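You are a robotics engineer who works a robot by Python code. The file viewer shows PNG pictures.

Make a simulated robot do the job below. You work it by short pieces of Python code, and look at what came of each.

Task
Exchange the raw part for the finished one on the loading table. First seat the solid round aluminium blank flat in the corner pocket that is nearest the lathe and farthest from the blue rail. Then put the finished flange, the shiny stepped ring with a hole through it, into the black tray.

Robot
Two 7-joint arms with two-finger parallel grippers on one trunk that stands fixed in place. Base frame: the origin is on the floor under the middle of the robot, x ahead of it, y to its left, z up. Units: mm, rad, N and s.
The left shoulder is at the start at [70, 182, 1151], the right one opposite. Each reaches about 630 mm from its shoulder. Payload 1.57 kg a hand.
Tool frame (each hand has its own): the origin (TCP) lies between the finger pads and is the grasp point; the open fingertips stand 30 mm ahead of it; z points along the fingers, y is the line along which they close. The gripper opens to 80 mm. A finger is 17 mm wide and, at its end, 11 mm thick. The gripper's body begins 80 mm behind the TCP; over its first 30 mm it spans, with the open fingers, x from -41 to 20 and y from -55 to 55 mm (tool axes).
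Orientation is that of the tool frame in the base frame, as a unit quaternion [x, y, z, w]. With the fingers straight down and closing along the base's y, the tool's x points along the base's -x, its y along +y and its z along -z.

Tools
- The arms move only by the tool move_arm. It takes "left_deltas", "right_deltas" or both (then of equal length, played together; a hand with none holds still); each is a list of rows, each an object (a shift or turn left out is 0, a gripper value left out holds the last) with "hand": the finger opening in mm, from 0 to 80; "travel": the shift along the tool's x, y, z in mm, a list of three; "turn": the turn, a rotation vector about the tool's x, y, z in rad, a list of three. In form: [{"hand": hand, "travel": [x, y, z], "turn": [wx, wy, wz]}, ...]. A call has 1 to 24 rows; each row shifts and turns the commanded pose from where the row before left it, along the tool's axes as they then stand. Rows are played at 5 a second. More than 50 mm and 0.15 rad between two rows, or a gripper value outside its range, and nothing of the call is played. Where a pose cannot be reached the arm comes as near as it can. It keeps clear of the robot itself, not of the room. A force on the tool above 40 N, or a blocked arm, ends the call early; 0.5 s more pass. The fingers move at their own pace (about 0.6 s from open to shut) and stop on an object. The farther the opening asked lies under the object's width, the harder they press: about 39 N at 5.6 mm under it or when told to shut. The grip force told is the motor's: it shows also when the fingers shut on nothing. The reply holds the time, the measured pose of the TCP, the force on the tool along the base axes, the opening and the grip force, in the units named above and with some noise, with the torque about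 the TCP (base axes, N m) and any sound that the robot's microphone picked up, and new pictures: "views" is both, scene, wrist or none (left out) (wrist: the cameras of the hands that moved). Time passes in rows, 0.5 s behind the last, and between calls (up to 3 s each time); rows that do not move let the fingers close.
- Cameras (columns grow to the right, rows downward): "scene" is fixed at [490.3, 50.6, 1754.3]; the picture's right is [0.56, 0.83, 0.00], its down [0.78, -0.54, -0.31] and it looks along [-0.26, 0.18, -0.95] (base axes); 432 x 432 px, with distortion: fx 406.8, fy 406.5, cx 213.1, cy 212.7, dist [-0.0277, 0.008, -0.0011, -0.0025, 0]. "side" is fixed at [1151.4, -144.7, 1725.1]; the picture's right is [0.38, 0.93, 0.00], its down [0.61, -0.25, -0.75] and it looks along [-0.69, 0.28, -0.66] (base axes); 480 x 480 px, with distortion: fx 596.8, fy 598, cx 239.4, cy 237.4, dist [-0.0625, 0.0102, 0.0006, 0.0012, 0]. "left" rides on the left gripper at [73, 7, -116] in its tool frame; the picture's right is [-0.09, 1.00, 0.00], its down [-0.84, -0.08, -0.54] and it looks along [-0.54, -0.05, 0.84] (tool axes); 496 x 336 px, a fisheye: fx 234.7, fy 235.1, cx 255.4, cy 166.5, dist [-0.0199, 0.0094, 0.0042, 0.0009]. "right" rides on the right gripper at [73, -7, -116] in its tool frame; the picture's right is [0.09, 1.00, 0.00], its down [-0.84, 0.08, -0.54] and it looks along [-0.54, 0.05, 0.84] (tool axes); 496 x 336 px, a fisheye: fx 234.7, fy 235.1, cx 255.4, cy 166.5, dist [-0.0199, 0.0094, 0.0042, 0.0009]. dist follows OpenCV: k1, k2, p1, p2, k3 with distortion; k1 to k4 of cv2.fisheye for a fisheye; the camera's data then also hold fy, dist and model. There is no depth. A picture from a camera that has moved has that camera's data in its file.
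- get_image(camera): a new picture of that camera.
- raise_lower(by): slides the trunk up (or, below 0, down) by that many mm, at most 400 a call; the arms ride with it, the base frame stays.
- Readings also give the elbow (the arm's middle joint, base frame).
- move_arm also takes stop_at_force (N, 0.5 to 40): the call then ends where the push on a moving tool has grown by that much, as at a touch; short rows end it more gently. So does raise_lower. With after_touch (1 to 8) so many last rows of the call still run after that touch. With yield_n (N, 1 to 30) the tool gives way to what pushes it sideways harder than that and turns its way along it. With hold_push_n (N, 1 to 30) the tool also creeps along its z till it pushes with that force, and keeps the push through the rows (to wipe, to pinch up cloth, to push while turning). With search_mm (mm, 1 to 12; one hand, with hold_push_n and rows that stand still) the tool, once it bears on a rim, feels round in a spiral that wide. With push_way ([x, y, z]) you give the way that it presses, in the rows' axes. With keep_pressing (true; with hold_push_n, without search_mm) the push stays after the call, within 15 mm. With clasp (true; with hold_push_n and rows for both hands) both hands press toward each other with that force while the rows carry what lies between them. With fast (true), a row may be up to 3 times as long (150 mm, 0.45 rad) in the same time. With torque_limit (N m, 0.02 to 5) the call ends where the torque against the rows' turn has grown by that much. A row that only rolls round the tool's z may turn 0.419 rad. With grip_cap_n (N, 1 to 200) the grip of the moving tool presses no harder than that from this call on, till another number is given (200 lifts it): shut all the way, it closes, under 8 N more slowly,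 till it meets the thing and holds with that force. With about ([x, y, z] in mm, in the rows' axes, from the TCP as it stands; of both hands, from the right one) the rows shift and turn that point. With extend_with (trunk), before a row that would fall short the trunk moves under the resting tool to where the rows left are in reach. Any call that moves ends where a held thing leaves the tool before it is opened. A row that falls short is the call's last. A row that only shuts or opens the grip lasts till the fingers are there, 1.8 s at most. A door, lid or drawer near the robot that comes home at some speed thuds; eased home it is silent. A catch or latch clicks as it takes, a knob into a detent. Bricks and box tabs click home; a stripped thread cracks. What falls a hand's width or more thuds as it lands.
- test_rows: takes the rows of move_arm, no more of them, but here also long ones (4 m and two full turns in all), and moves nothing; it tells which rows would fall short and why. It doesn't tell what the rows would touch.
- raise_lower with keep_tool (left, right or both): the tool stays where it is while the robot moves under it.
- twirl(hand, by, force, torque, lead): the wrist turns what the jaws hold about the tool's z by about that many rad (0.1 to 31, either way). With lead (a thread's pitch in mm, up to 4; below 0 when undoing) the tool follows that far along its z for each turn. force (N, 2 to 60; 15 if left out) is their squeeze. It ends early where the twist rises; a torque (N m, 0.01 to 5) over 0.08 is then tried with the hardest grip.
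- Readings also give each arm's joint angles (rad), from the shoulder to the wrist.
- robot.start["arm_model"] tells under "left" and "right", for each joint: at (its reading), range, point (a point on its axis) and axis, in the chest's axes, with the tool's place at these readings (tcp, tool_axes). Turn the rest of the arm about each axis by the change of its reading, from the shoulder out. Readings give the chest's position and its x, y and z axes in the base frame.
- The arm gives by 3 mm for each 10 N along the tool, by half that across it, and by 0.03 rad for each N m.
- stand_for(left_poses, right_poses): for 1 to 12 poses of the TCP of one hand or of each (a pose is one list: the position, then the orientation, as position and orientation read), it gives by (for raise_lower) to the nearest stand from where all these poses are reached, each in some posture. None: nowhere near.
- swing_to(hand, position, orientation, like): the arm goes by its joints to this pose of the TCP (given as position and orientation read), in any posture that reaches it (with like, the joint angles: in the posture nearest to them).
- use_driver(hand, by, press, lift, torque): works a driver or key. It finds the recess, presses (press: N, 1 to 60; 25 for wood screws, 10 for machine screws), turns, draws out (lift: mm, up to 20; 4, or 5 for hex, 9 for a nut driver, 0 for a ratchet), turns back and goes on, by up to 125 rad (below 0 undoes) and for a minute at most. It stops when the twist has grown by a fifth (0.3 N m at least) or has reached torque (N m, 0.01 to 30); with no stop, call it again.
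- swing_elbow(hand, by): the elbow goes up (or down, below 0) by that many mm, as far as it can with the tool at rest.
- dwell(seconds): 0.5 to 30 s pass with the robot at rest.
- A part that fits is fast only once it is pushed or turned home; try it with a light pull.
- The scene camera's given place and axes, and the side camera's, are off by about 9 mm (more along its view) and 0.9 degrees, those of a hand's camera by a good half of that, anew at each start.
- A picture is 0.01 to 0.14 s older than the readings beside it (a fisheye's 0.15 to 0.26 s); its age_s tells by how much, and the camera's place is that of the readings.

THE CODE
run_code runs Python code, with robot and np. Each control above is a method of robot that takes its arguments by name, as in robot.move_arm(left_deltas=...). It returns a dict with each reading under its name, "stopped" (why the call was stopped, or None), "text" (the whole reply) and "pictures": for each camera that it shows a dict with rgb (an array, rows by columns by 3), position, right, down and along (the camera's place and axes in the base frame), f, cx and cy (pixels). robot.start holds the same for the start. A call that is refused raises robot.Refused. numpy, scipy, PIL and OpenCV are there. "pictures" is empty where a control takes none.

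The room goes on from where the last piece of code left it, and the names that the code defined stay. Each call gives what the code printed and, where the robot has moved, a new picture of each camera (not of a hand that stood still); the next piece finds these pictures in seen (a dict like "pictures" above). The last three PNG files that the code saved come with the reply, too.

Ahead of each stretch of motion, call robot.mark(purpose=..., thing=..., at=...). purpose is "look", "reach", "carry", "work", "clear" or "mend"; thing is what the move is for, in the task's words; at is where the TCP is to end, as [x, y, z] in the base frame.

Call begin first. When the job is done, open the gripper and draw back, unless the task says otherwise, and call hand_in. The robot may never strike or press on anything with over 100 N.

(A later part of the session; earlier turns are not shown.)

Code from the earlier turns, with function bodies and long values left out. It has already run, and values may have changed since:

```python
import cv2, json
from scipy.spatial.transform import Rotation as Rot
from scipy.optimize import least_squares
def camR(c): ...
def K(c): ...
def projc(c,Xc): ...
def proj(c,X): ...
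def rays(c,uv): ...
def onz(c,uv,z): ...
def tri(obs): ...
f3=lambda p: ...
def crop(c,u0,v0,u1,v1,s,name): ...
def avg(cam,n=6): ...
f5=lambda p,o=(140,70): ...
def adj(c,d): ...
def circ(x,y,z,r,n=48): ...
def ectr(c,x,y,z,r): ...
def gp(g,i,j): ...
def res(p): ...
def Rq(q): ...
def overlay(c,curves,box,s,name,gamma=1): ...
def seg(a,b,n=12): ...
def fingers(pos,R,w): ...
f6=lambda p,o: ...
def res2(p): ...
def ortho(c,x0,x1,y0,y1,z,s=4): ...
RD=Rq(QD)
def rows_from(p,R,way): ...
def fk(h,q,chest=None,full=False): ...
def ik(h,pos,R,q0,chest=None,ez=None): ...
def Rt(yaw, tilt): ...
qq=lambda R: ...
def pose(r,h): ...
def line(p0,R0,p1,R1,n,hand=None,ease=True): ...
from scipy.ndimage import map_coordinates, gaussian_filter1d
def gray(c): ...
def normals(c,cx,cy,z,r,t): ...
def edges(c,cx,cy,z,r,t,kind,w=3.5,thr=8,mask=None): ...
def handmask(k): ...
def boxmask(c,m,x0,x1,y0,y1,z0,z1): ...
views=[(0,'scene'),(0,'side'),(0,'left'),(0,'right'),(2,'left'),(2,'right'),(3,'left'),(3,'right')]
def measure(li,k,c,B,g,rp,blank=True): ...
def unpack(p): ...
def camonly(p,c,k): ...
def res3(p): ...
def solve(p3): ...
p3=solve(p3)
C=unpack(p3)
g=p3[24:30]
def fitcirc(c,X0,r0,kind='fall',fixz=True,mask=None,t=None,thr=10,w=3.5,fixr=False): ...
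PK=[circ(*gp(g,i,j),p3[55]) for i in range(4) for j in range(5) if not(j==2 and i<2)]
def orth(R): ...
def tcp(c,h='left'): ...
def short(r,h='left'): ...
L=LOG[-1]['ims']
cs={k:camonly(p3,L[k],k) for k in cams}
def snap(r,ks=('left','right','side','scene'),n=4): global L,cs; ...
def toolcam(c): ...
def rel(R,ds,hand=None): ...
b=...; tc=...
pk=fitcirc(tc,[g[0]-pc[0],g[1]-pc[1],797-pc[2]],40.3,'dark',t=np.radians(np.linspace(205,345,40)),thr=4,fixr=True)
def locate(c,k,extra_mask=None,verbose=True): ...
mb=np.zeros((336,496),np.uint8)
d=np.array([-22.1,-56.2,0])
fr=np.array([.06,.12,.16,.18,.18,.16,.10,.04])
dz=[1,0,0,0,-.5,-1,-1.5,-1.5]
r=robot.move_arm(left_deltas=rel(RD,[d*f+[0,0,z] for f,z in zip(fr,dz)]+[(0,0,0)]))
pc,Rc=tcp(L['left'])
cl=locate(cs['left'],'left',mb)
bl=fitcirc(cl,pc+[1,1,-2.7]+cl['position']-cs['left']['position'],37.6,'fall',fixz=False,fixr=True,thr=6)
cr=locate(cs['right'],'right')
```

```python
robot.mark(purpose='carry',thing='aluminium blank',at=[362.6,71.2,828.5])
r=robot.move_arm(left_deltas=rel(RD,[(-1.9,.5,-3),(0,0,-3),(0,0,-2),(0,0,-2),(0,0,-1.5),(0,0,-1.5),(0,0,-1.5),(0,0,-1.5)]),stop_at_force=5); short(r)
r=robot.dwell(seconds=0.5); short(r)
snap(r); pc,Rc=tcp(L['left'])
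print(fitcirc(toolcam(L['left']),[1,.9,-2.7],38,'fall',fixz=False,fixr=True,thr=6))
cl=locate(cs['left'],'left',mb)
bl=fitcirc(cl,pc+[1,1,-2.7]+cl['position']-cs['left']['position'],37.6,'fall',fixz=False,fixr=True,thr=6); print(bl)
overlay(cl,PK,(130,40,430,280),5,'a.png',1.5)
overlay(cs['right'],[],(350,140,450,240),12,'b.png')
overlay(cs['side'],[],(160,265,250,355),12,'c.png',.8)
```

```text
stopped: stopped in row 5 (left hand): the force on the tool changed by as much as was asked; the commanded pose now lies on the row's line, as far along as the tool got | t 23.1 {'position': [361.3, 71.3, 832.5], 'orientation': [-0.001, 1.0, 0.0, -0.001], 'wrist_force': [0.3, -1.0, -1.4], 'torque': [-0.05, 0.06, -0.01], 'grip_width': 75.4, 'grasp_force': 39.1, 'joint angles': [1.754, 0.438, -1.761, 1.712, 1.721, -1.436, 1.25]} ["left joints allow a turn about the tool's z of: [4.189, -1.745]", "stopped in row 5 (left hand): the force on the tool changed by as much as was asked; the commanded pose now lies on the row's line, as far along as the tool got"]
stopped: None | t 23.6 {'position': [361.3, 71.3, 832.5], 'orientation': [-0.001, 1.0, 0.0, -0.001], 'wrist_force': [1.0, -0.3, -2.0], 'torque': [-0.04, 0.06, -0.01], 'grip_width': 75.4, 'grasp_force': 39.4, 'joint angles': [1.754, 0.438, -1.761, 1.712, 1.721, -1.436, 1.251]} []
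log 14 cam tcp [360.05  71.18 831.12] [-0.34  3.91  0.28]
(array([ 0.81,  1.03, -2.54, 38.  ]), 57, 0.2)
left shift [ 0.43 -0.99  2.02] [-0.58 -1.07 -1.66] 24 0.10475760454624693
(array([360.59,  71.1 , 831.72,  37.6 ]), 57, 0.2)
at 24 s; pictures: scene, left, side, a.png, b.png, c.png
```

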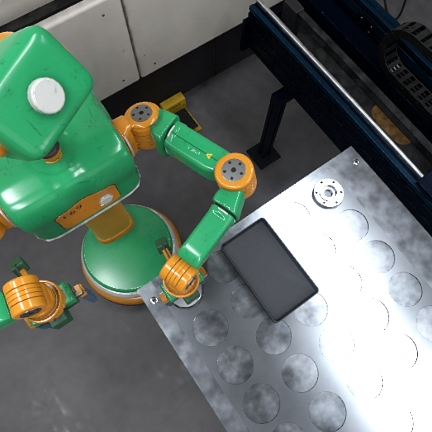

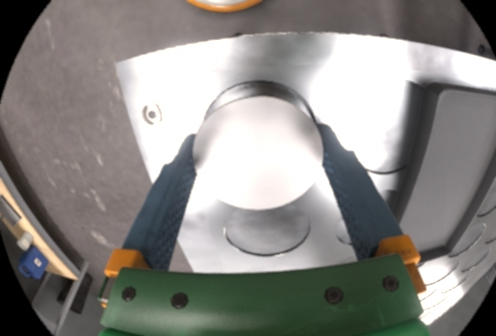

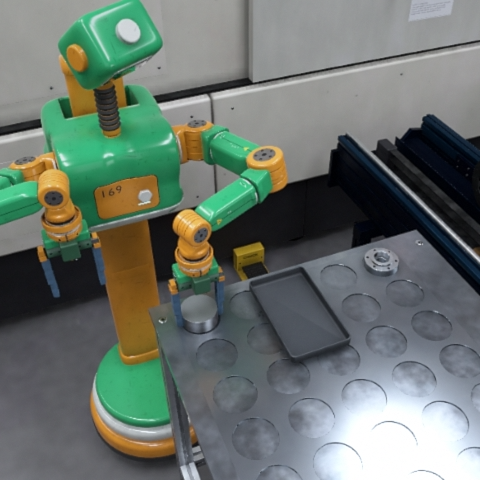

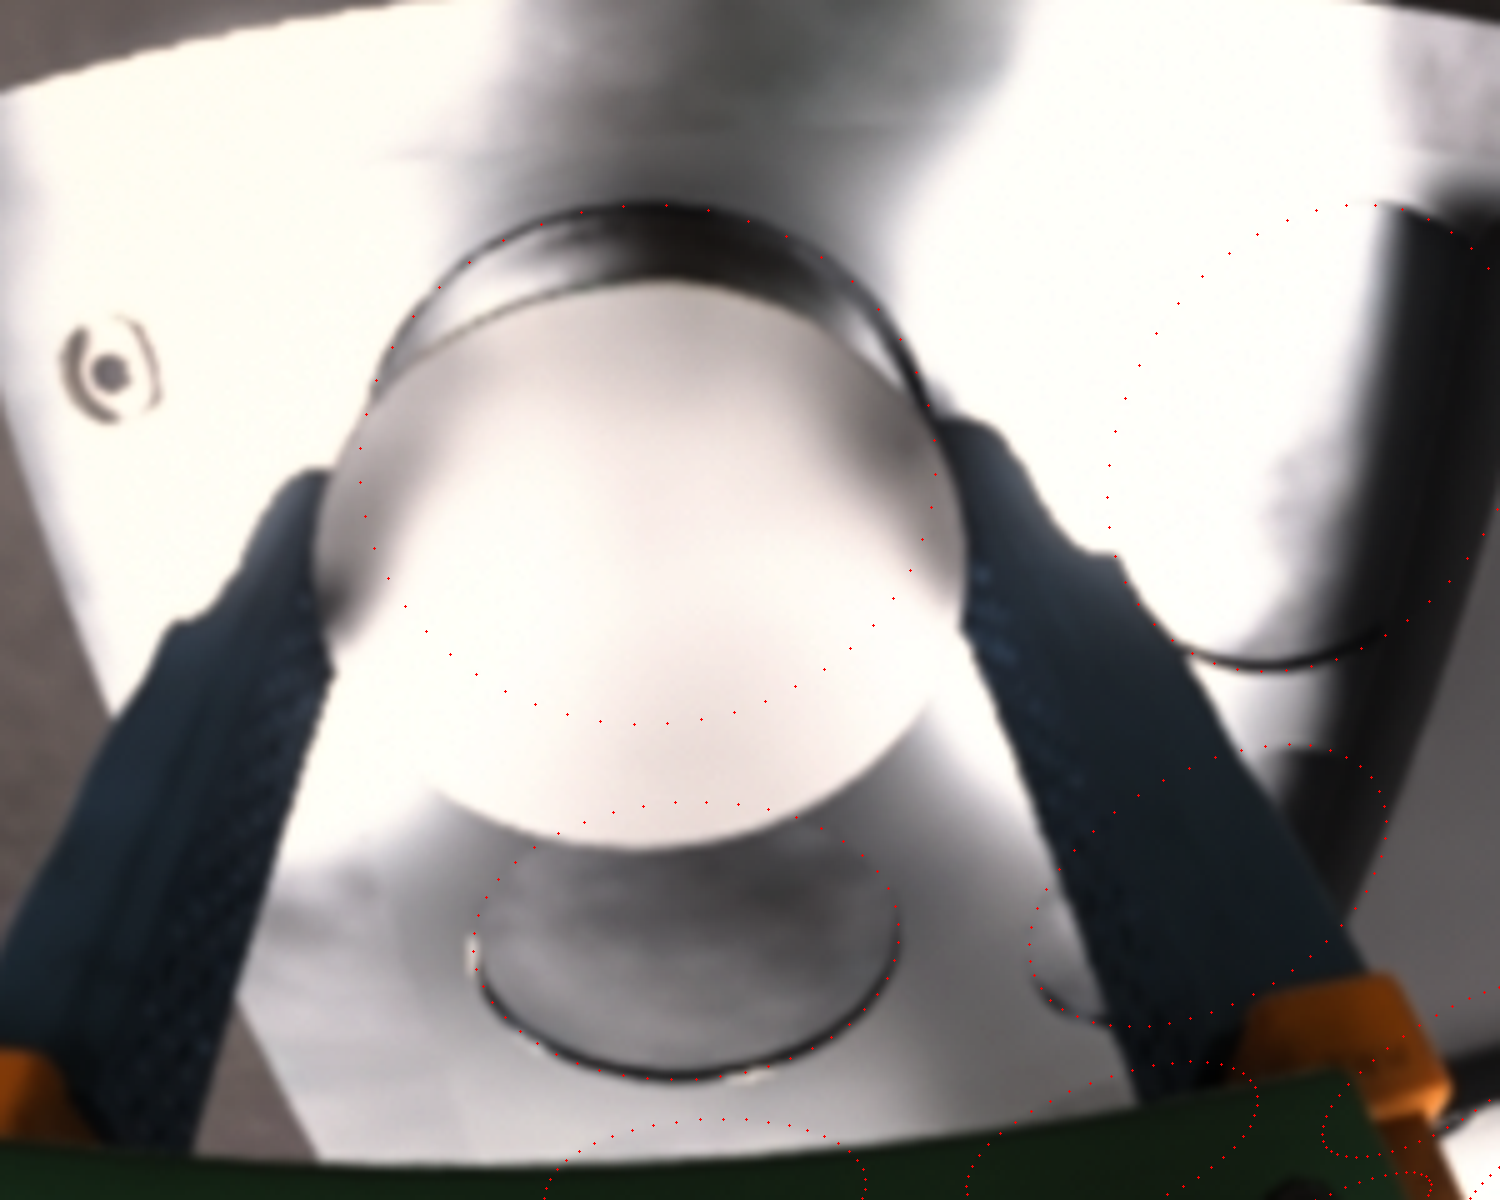

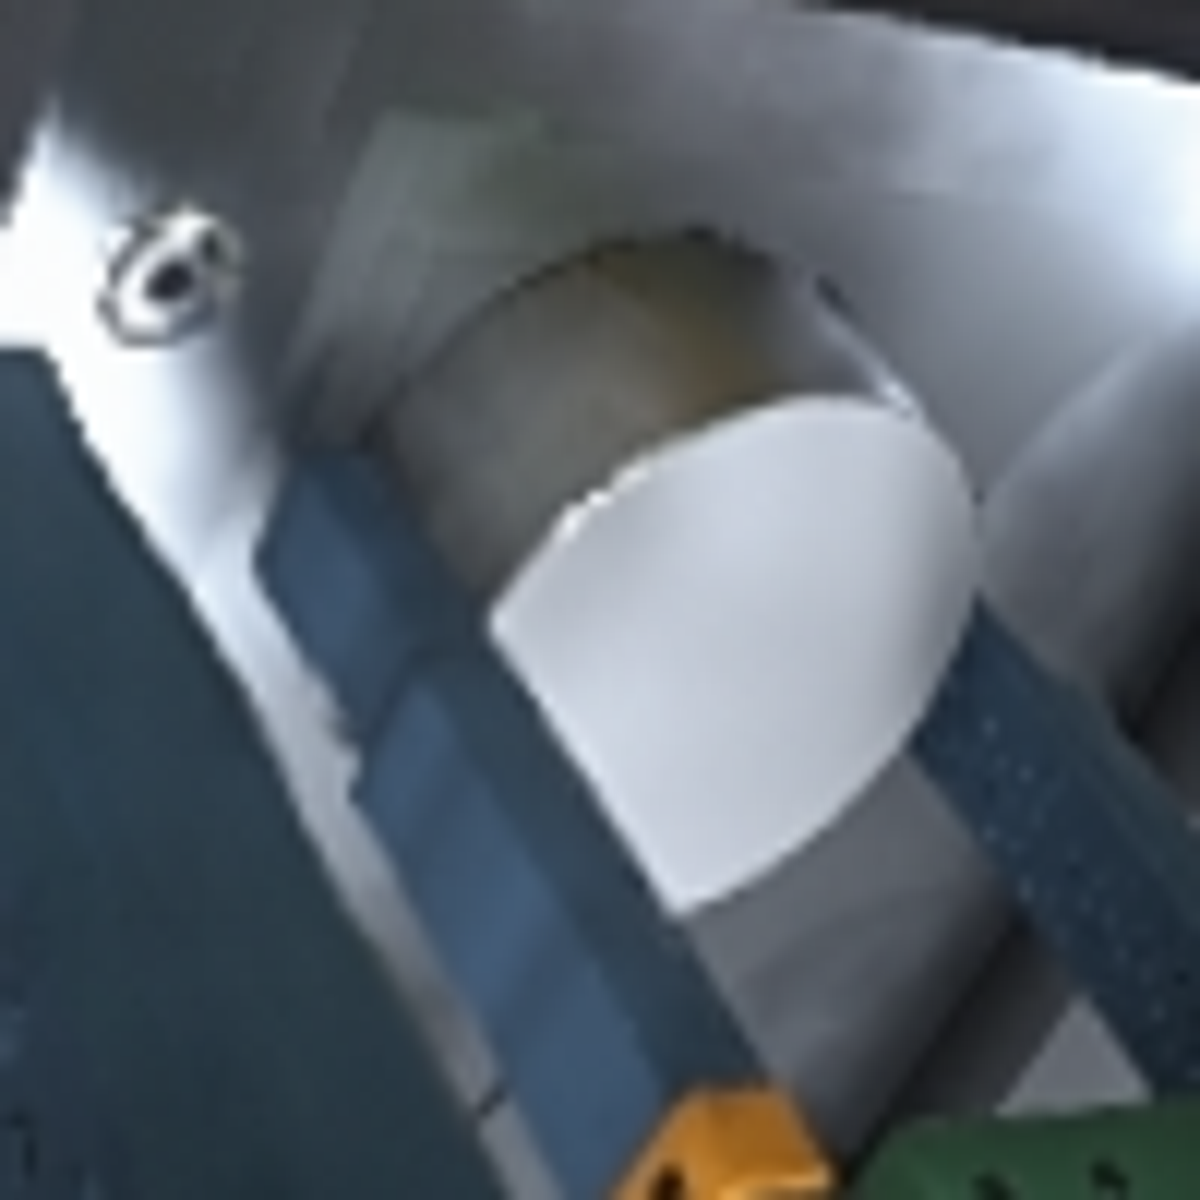

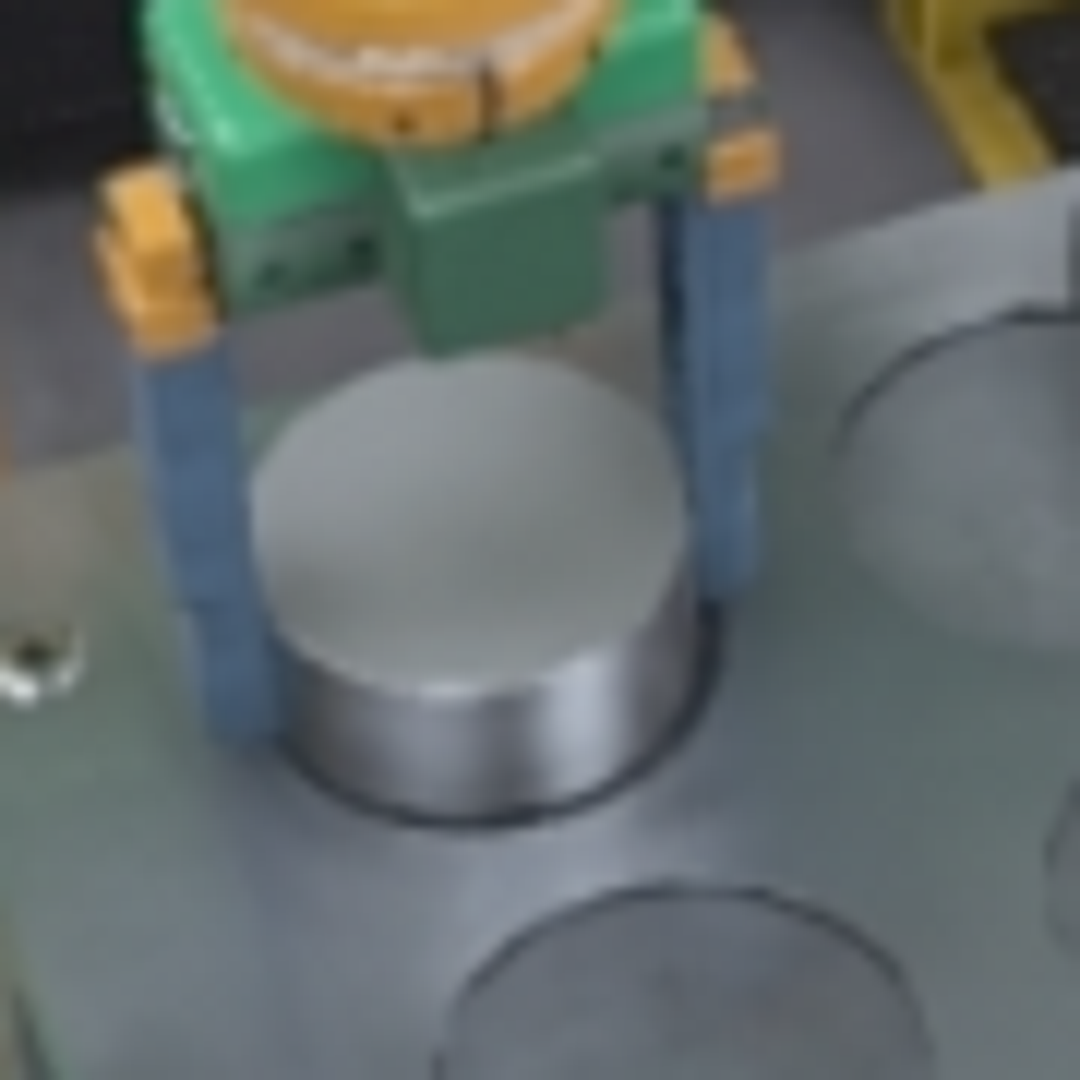

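```python
r=robot.move_arm(left_deltas=rel(RD,[(1.2,.6,.4),(.8,.4,0),(0,0,-1),(0,0,-1.2),(0,0,-1.2),(0,0,-1.2),(0,0,-1.2),(0,0,-1.2),(0,0,-1.2)]),stop_at_force=7); short(r)
r=robot.dwell(seconds=0.5); short(r)
snap(r); pc,Rc=tcp(L['left'])
print(fitcirc(toolcam(L['left']),[1,.9,-2.7],38,'fall',fixz=False,fixr=True,thr=6))
cl=locate(cs['left'],'left',mb)
bl=fitcirc(cl,pc+[1,1,-2.7]+cl['position']-cs['left']['position'],37.6,'fall',fixz=False,fixr=True,thr=6); print(bl)
overlay(cl,PK,(130,40,430,280),5,'a.png',1.5)
overlay(cs['right'],[],(350,140,450,240),12,'b.png')
overlay(cs['side'],[],(160,265,250,355),12,'c.png',.8)
```

```text
stopped: stopped in row 8 (left hand): the force on the tool changed by as much as was asked; the commanded pose now lies on the row's line, as far along as the tool got | t 25.8 {'position': [362.9, 73.3, 829.7], 'orientation': [-0.001, 1.0, 0.001, 0.0], 'wrist_force': [0.6, -0.6, -3.1], 'torque': [0.05, 0.0, -0.02], 'grip_width': 75.4, 'grasp_force': 39.1, 'joint angles': [1.747, 0.44, -1.763, 1.707, 1.71, -1.433, 1.243]} ["left joints allow a turn about the tool's z of: [4.189, -1.745]", "stopped in row 8 (left hand): the force on the tool changed by as much as was asked; the commanded pose now lies on the row's line, as far along as the tool got"]
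stopped: None | t 26.3 {'position': [362.8, 73.4, 829.7], 'orientation': [-0.001, 1.0, 0.001, 0.0], 'wrist_force': [0.8, -0.6, -2.3], 'torque': [0.08, 0.02, -0.04], 'grip_width': 75.4, 'grasp_force': 38.6, 'joint angles': [1.747, 0.44, -1.763, 1.707, 1.71, -1.433, 1.244]} []
log 15 cam tcp [362.74  72.19 829.28] [-0.17 -1.14  1.48]
(array([ 0.79,  1.02, -2.49, 38.  ]), 60, 0.2)
left shift [-0.2  -1.01  0.8 ] [ 0.67 -0.96 -1.  ] 24 0.09403325299627
(array([362.5 ,  72.1 , 828.73,  37.6 ]), 60, 0.21)
at 26 s; pictures: scene, side, a.png, b.png, c.png
```

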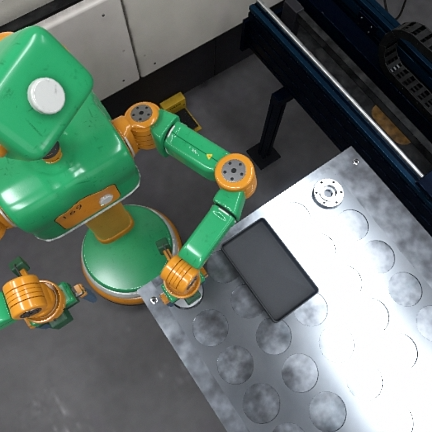

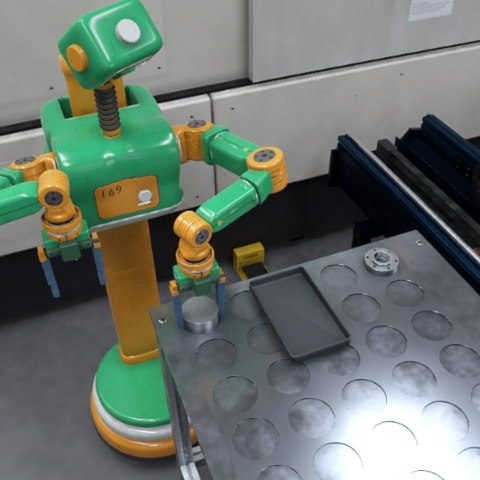

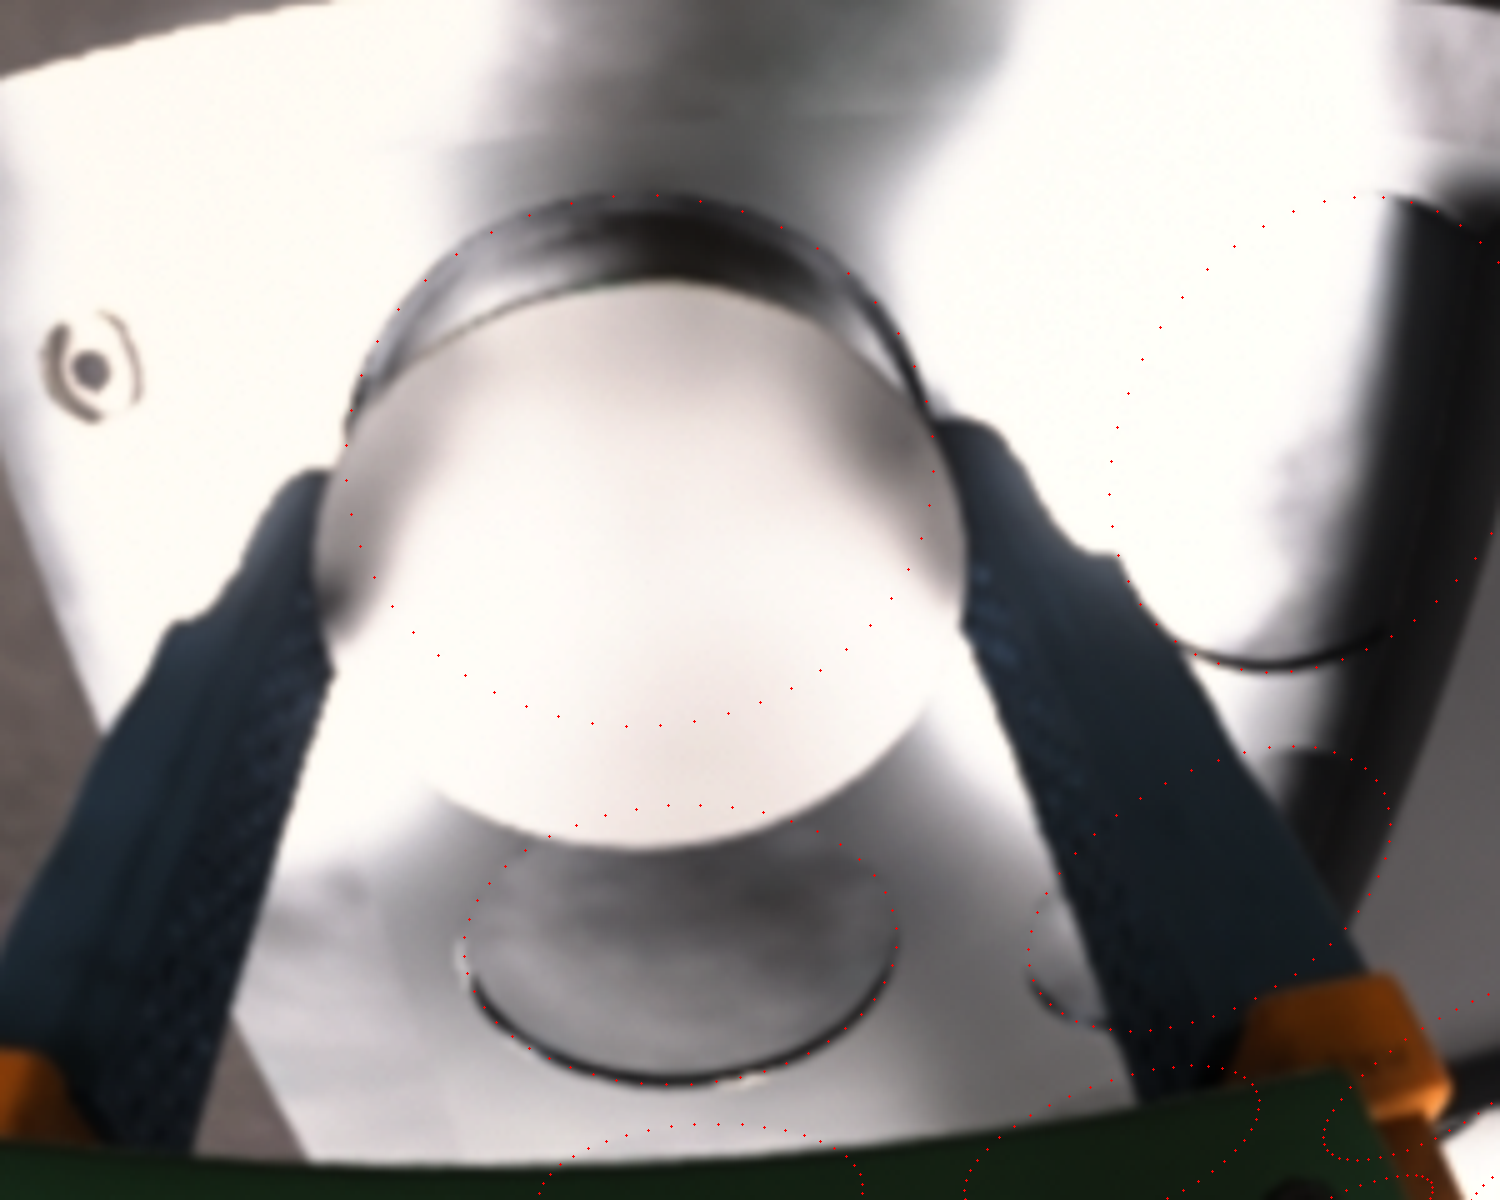

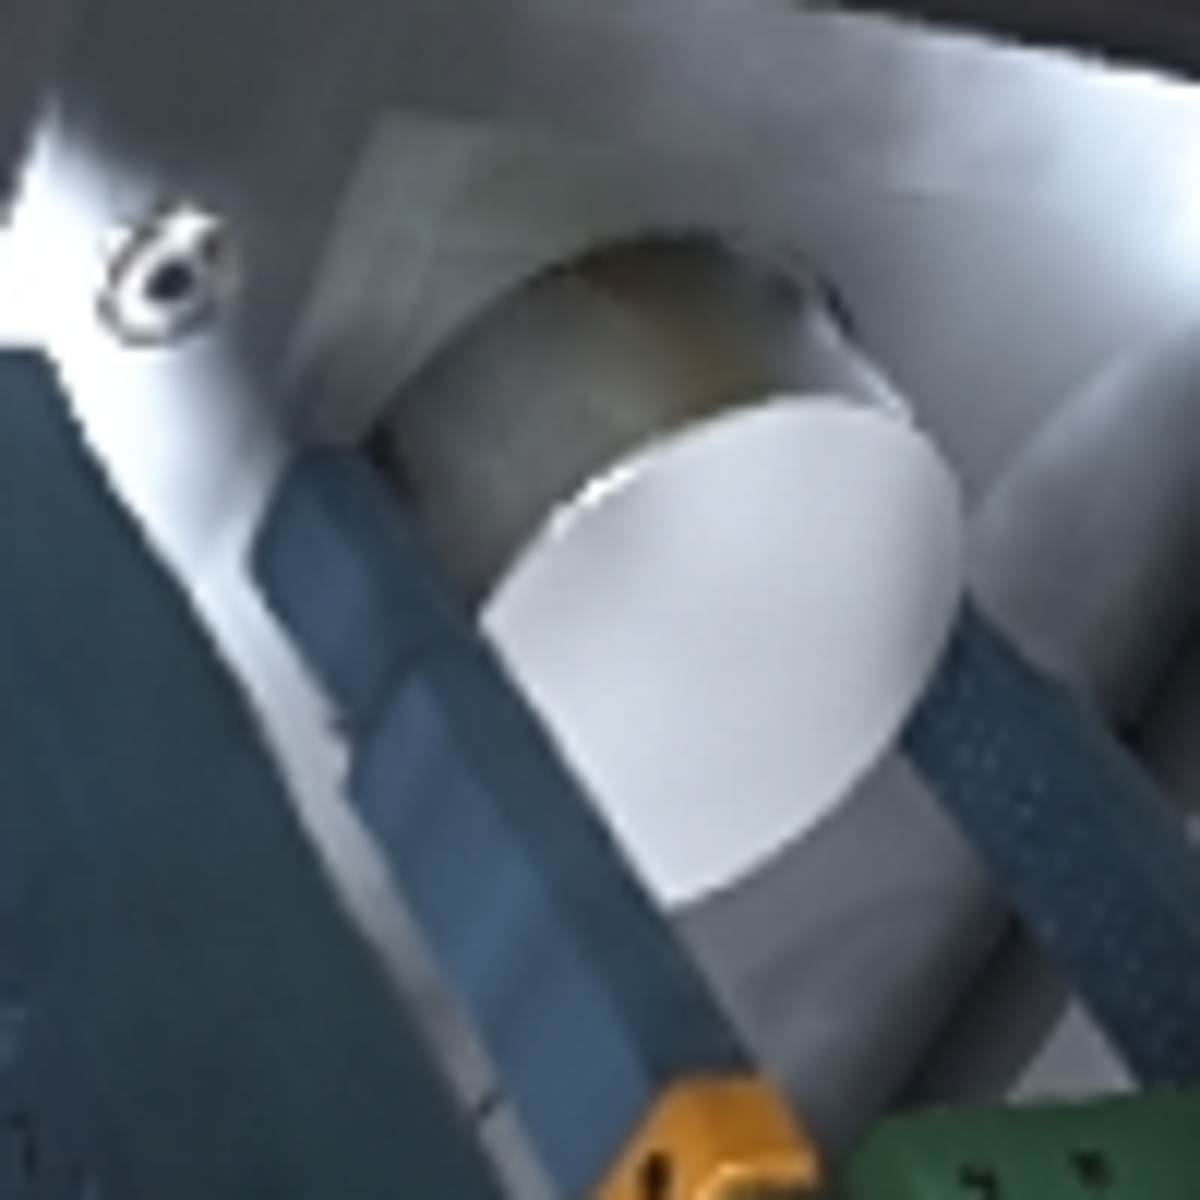

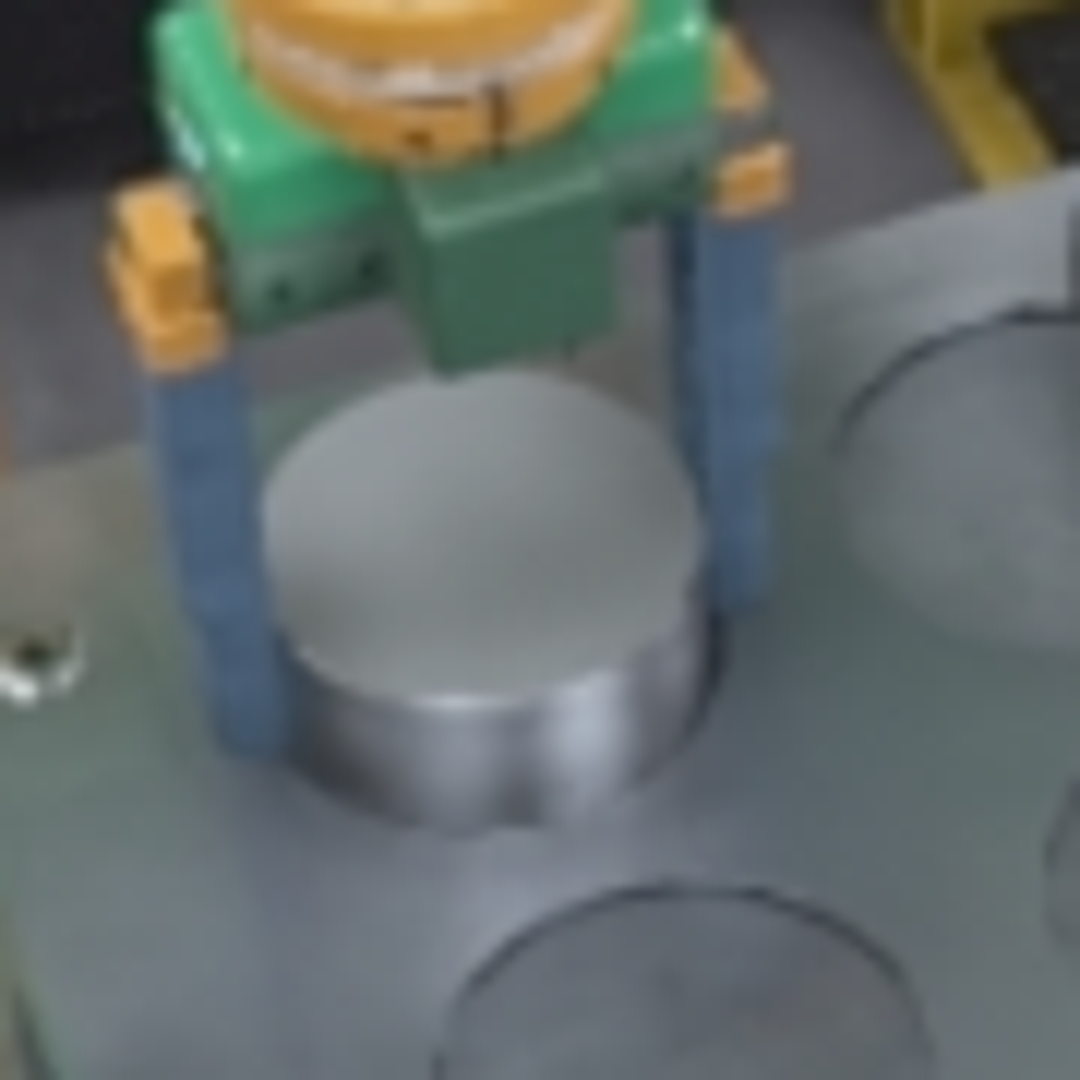

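```python
from scipy.ndimage import gaussian_filter
def holes(f,n=6): 
    t=f[4]+np.arange(6)*np.pi/3; return np.stack([f[0]+f[3]*np.cos(t),f[1]+f[3]*np.sin(t),np.full(6,f[2])],1)
def findholes(c,f,w=3,thr=3,s1=.8,s2=2.):
    Gm=gray(c); dg=gaussian_filter(Gm,s2)-gaussian_filter(Gm,s1); out=[]
    o=np.mgrid[-w:w+.01:.1,-w:w+.01:.1].reshape(2,-1).T
    uv=proj(c,holes(f))
    sc=sum(np.clip(map_coordinates(dg,(a+o).T[::-1],order=1),0,12) for a in uv); o0=o[sc.argmax()]
    o=np.mgrid[-1.2:1.21:.05,-1.2:1.21:.05].reshape(2,-1).T
    for i,a in enumerate(uv):
        v=map_coordinates(dg,(a+o0+o).T[::-1],order=3); k=v.argmax()
        if v[k]>thr and np.abs(o[k]).max()<1.15: out.append((i,a+o0+o[k]))
    return out
f0=np.array([362,501,816,31.3,np.radians(-3.4)])
HO={v:findholes(C[v],f0) for v in views if v!=(3,'right') and v!=(2,'right')}
def rf(f): return np.concatenate([proj(C[v],holes(f)[i])[0]-uv for v,o in HO.items() for i,uv in o])
s=least_squares(rf,f0,loss='soft_l1',f_scale=.4); FLG=s.x; print(FLG,{v:len(o) for v,o in HO.items()},np.median(np.abs(s.fun)),gp(g,0,4))
for v,o in HO.items(): print(v,np.mean([onz(C[v],uv,FLG[2])[0]-holes(FLG)[i] for i,uv in o],0))
fc=[circ(*FLG[:3],38),circ(FLG[0],FLG[1],g[2],38),holes(FLG),circ(FLG[0],FLG[1],FLG[2]+5,23.5)]
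overlay(C[3,'left'],fc,(425,10,496,100),10,'a.png'); overlay(C[0,'side'],fc,(355,235,410,290),16,'b.png')
pc,Rc=pose(r,'left')
for yaw,tilt in[(25,12),(25,10),(30,8),(40,8),(40,6),(0,14)]:
    R=Rt(yaw,tilt); gpnt=np.array([FLG[0],FLG[1],810]); T=gpnt-R[:,2]*22; U=np.array([429,260,818])-R[:,2]*22
    way=[(pc+[0,0,55],RD),((362,290,890),Rt(yaw/2,tilt/2)),(T+[0,0,40],R),(T,R),(T+[0,0,40],R),(U+[0,0,32],R),(U,R)]
    print(yaw,tilt,T,robot.test_rows(left_deltas=rows_from(pc,Rc,way))['text'],ik('left',T,R,np.array([1.79,1.36,-1.93,1.05,1.66,-1.25,0.12]),r['chest position'])[0])
```

```text
[361.85 502.86 815.41  31.34  -0.05] {(0, 'scene'): 6, (0, 'side'): 6, (0, 'left'): 6, (0, 'right'): 2, (2, 'left'): 1, (3, 'left'): 5} 0.1446878621042984 [362.13 502.84 798.57]
(0, 'scene') [-0.14 -0.58 -0.  ]
(0, 'side') [-0.27  0.65  0.  ]
(0, 'left') [0.05 0.1  0.  ]
(0, 'right') [ -1.13 -14.48  -0.  ]
(2, 'left') [ 0.31 -0.79  0.  ]
(3, 'left') [0.16 0.35 0.  ]
25 12 [357.7  500.93 831.52] every row is in reach [ 1.83  1.34 -1.91  0.98  1.66 -1.32  0.06]
25 10 [358.39 501.25 831.67] every row is in reach [ 1.81  1.29 -1.92  0.88  1.69 -1.35  0.02]
30 8 [359.2  501.33 831.79] every row is in reach [ 1.79  1.23 -1.92  0.78  1.72 -1.38  0.07]
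40 8 [359.5  500.9  831.79] every row is in reach [ 1.8   1.22 -1.93  0.81  1.69 -1.38  0.27]
40 6 [360.09 501.39 831.88] every row is in reach [ 1.76  1.15 -1.92  0.66  1.74 -1.42  0.19]
0 14 [356.53 502.86 831.35] every row is in reach [ 1.78  1.35 -1.88  0.86  1.79 -1.31 -0.51]
at 26 s; pictures: scene, side, a.png, b.png
```

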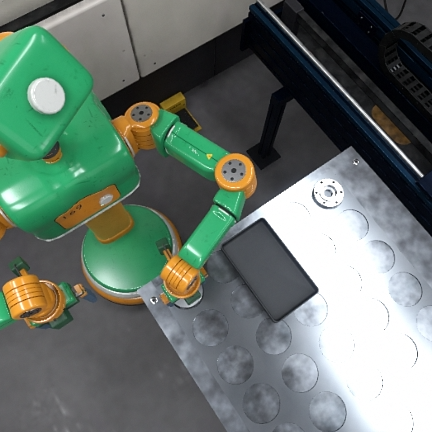

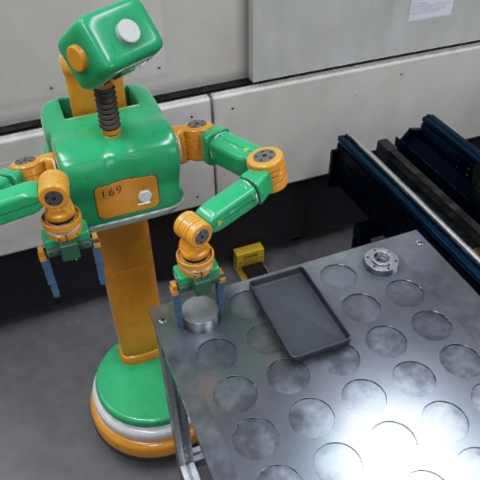

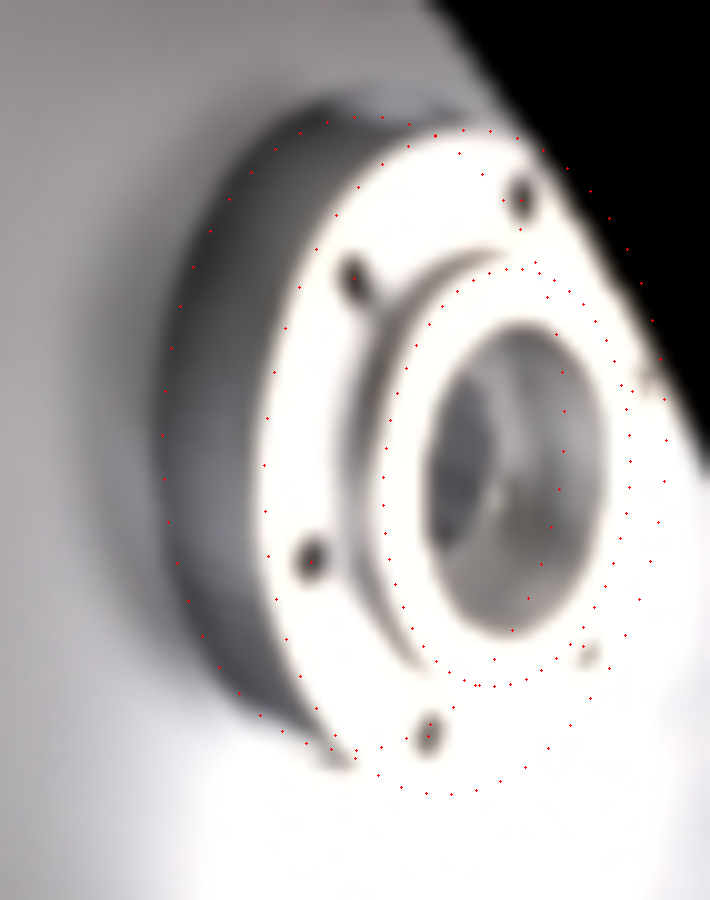

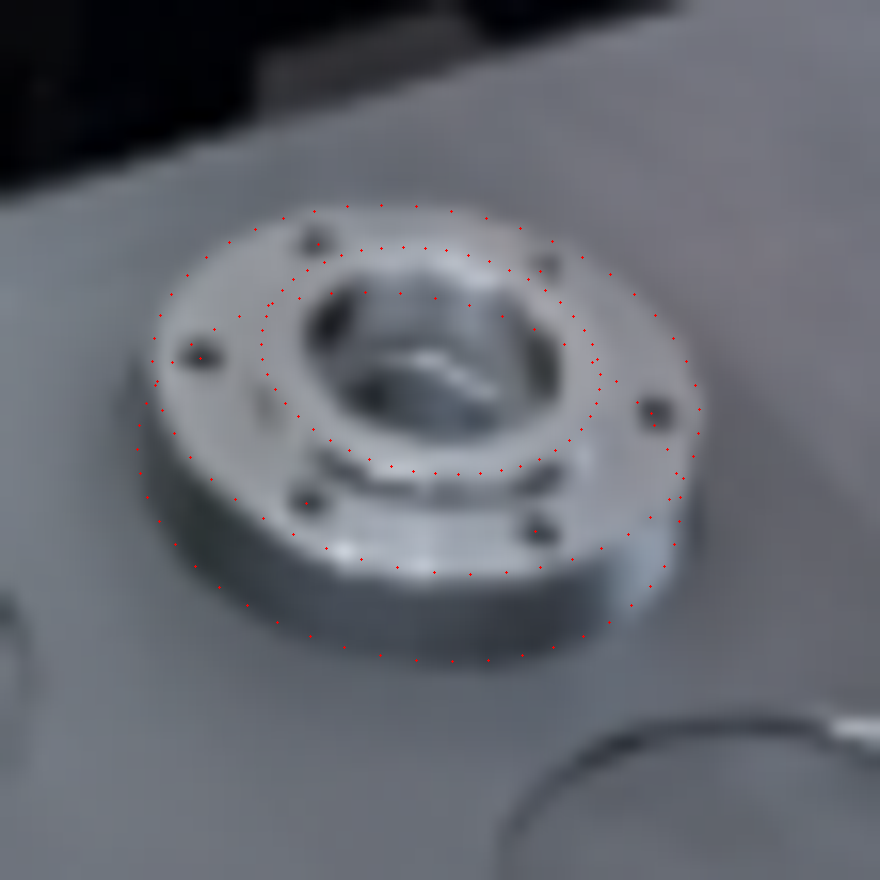

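```python
RF=Rt(30,10); TG=np.array([FLG[0],FLG[1],809])-RF[:,2]*23-RF[:,1]*0.5
pc=np.array([362.8,72.8,829.6]); Rc=RD
robot.mark(purpose='clear',thing='aluminium blank',at=[362.8,72.8,872])
r=robot.move_arm(left_deltas=[{'hand':80}]+rel(RD,[(0,0,5),(0,0,10),(0,0,13),(0,0,14)])); short(r)
p0=pc+[0,0,42]; p1=TG+[0,0,30]; n=14
way=line(p0,RD,p1,RF,n)
way=[(w[0]+[0,0,22*np.sin(np.pi*(i+1)/n)**.7 if i<n-1 else 0],w[1]) for i,w in enumerate(way)]
rows=rows_from(p0,RD,way); t=robot.test_rows(left_deltas=rows)['text']; print(t)
if r['stopped'] is None and t.startswith('every'):
    robot.mark(purpose='reach',thing='finished flange',at=[float(a) for a in TG])
    r=robot.move_arm(left_deltas=rows+[{'travel':[0,0,0]}]); short(r)
    snap(r); pc,Rc=tcp(L['left']); print(p1,Rot.from_matrix(Rc@RF.T).as_rotvec()*1000)
    overlay(cs['left'],fc+fingers(pc,Rc,80),(130,40,390,240),6,'a.png',2)
    overlay(cs['side'],fc+fingers(pc,Rc,80),(335,200,435,300),10,'b.png')
    overlay(cs['right'],[circ(g[0],g[1],828.7,38)]+PK[:1],(350,140,450,240),10,'c.png')
```

```text
stopped: None | t 28.0 {'position': [362.5, 72.0, 873.7], 'orientation': [-0.001, 1.0, 0.001, -0.001], 'wrist_force': [0.5, 0.2, 0.6], 'torque': [0.02, 0.04, -0.03], 'grip_width': 79.9, 'grasp_force': 0.0, 'joint angles': [1.834, 0.44, -1.688, 1.681, 1.806, -1.541, 1.225]} ["left joints allow a turn about the tool's z of: [4.189, -2.094]"]
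every row is in reach
stopped: None | t 31.9 {'position': [358.8, 500.8, 863.7], 'orientation': [-0.257, 0.962, 0.022, 0.086], 'wrist_force': [-0.5, -0.5, -0.3], 'torque': [0.0, -0.01, 0.04], 'grip_width': 79.9, 'grasp_force': 0.0, 'joint angles': [1.876, 1.307, -1.806, 0.942, 1.573, -1.489, 0.148]} ["left joints allow a turn about the tool's z of: [3.142, -2.793]"]
log 16 cam tcp [358.77 500.68 864.18] [  45.04 -173.29  520.05]
[358.64 500.43 861.65] [ 0.27 -2.72 -2.27]
at 32 s; pictures: scene, left, side, a.png, b.png, c.png
```

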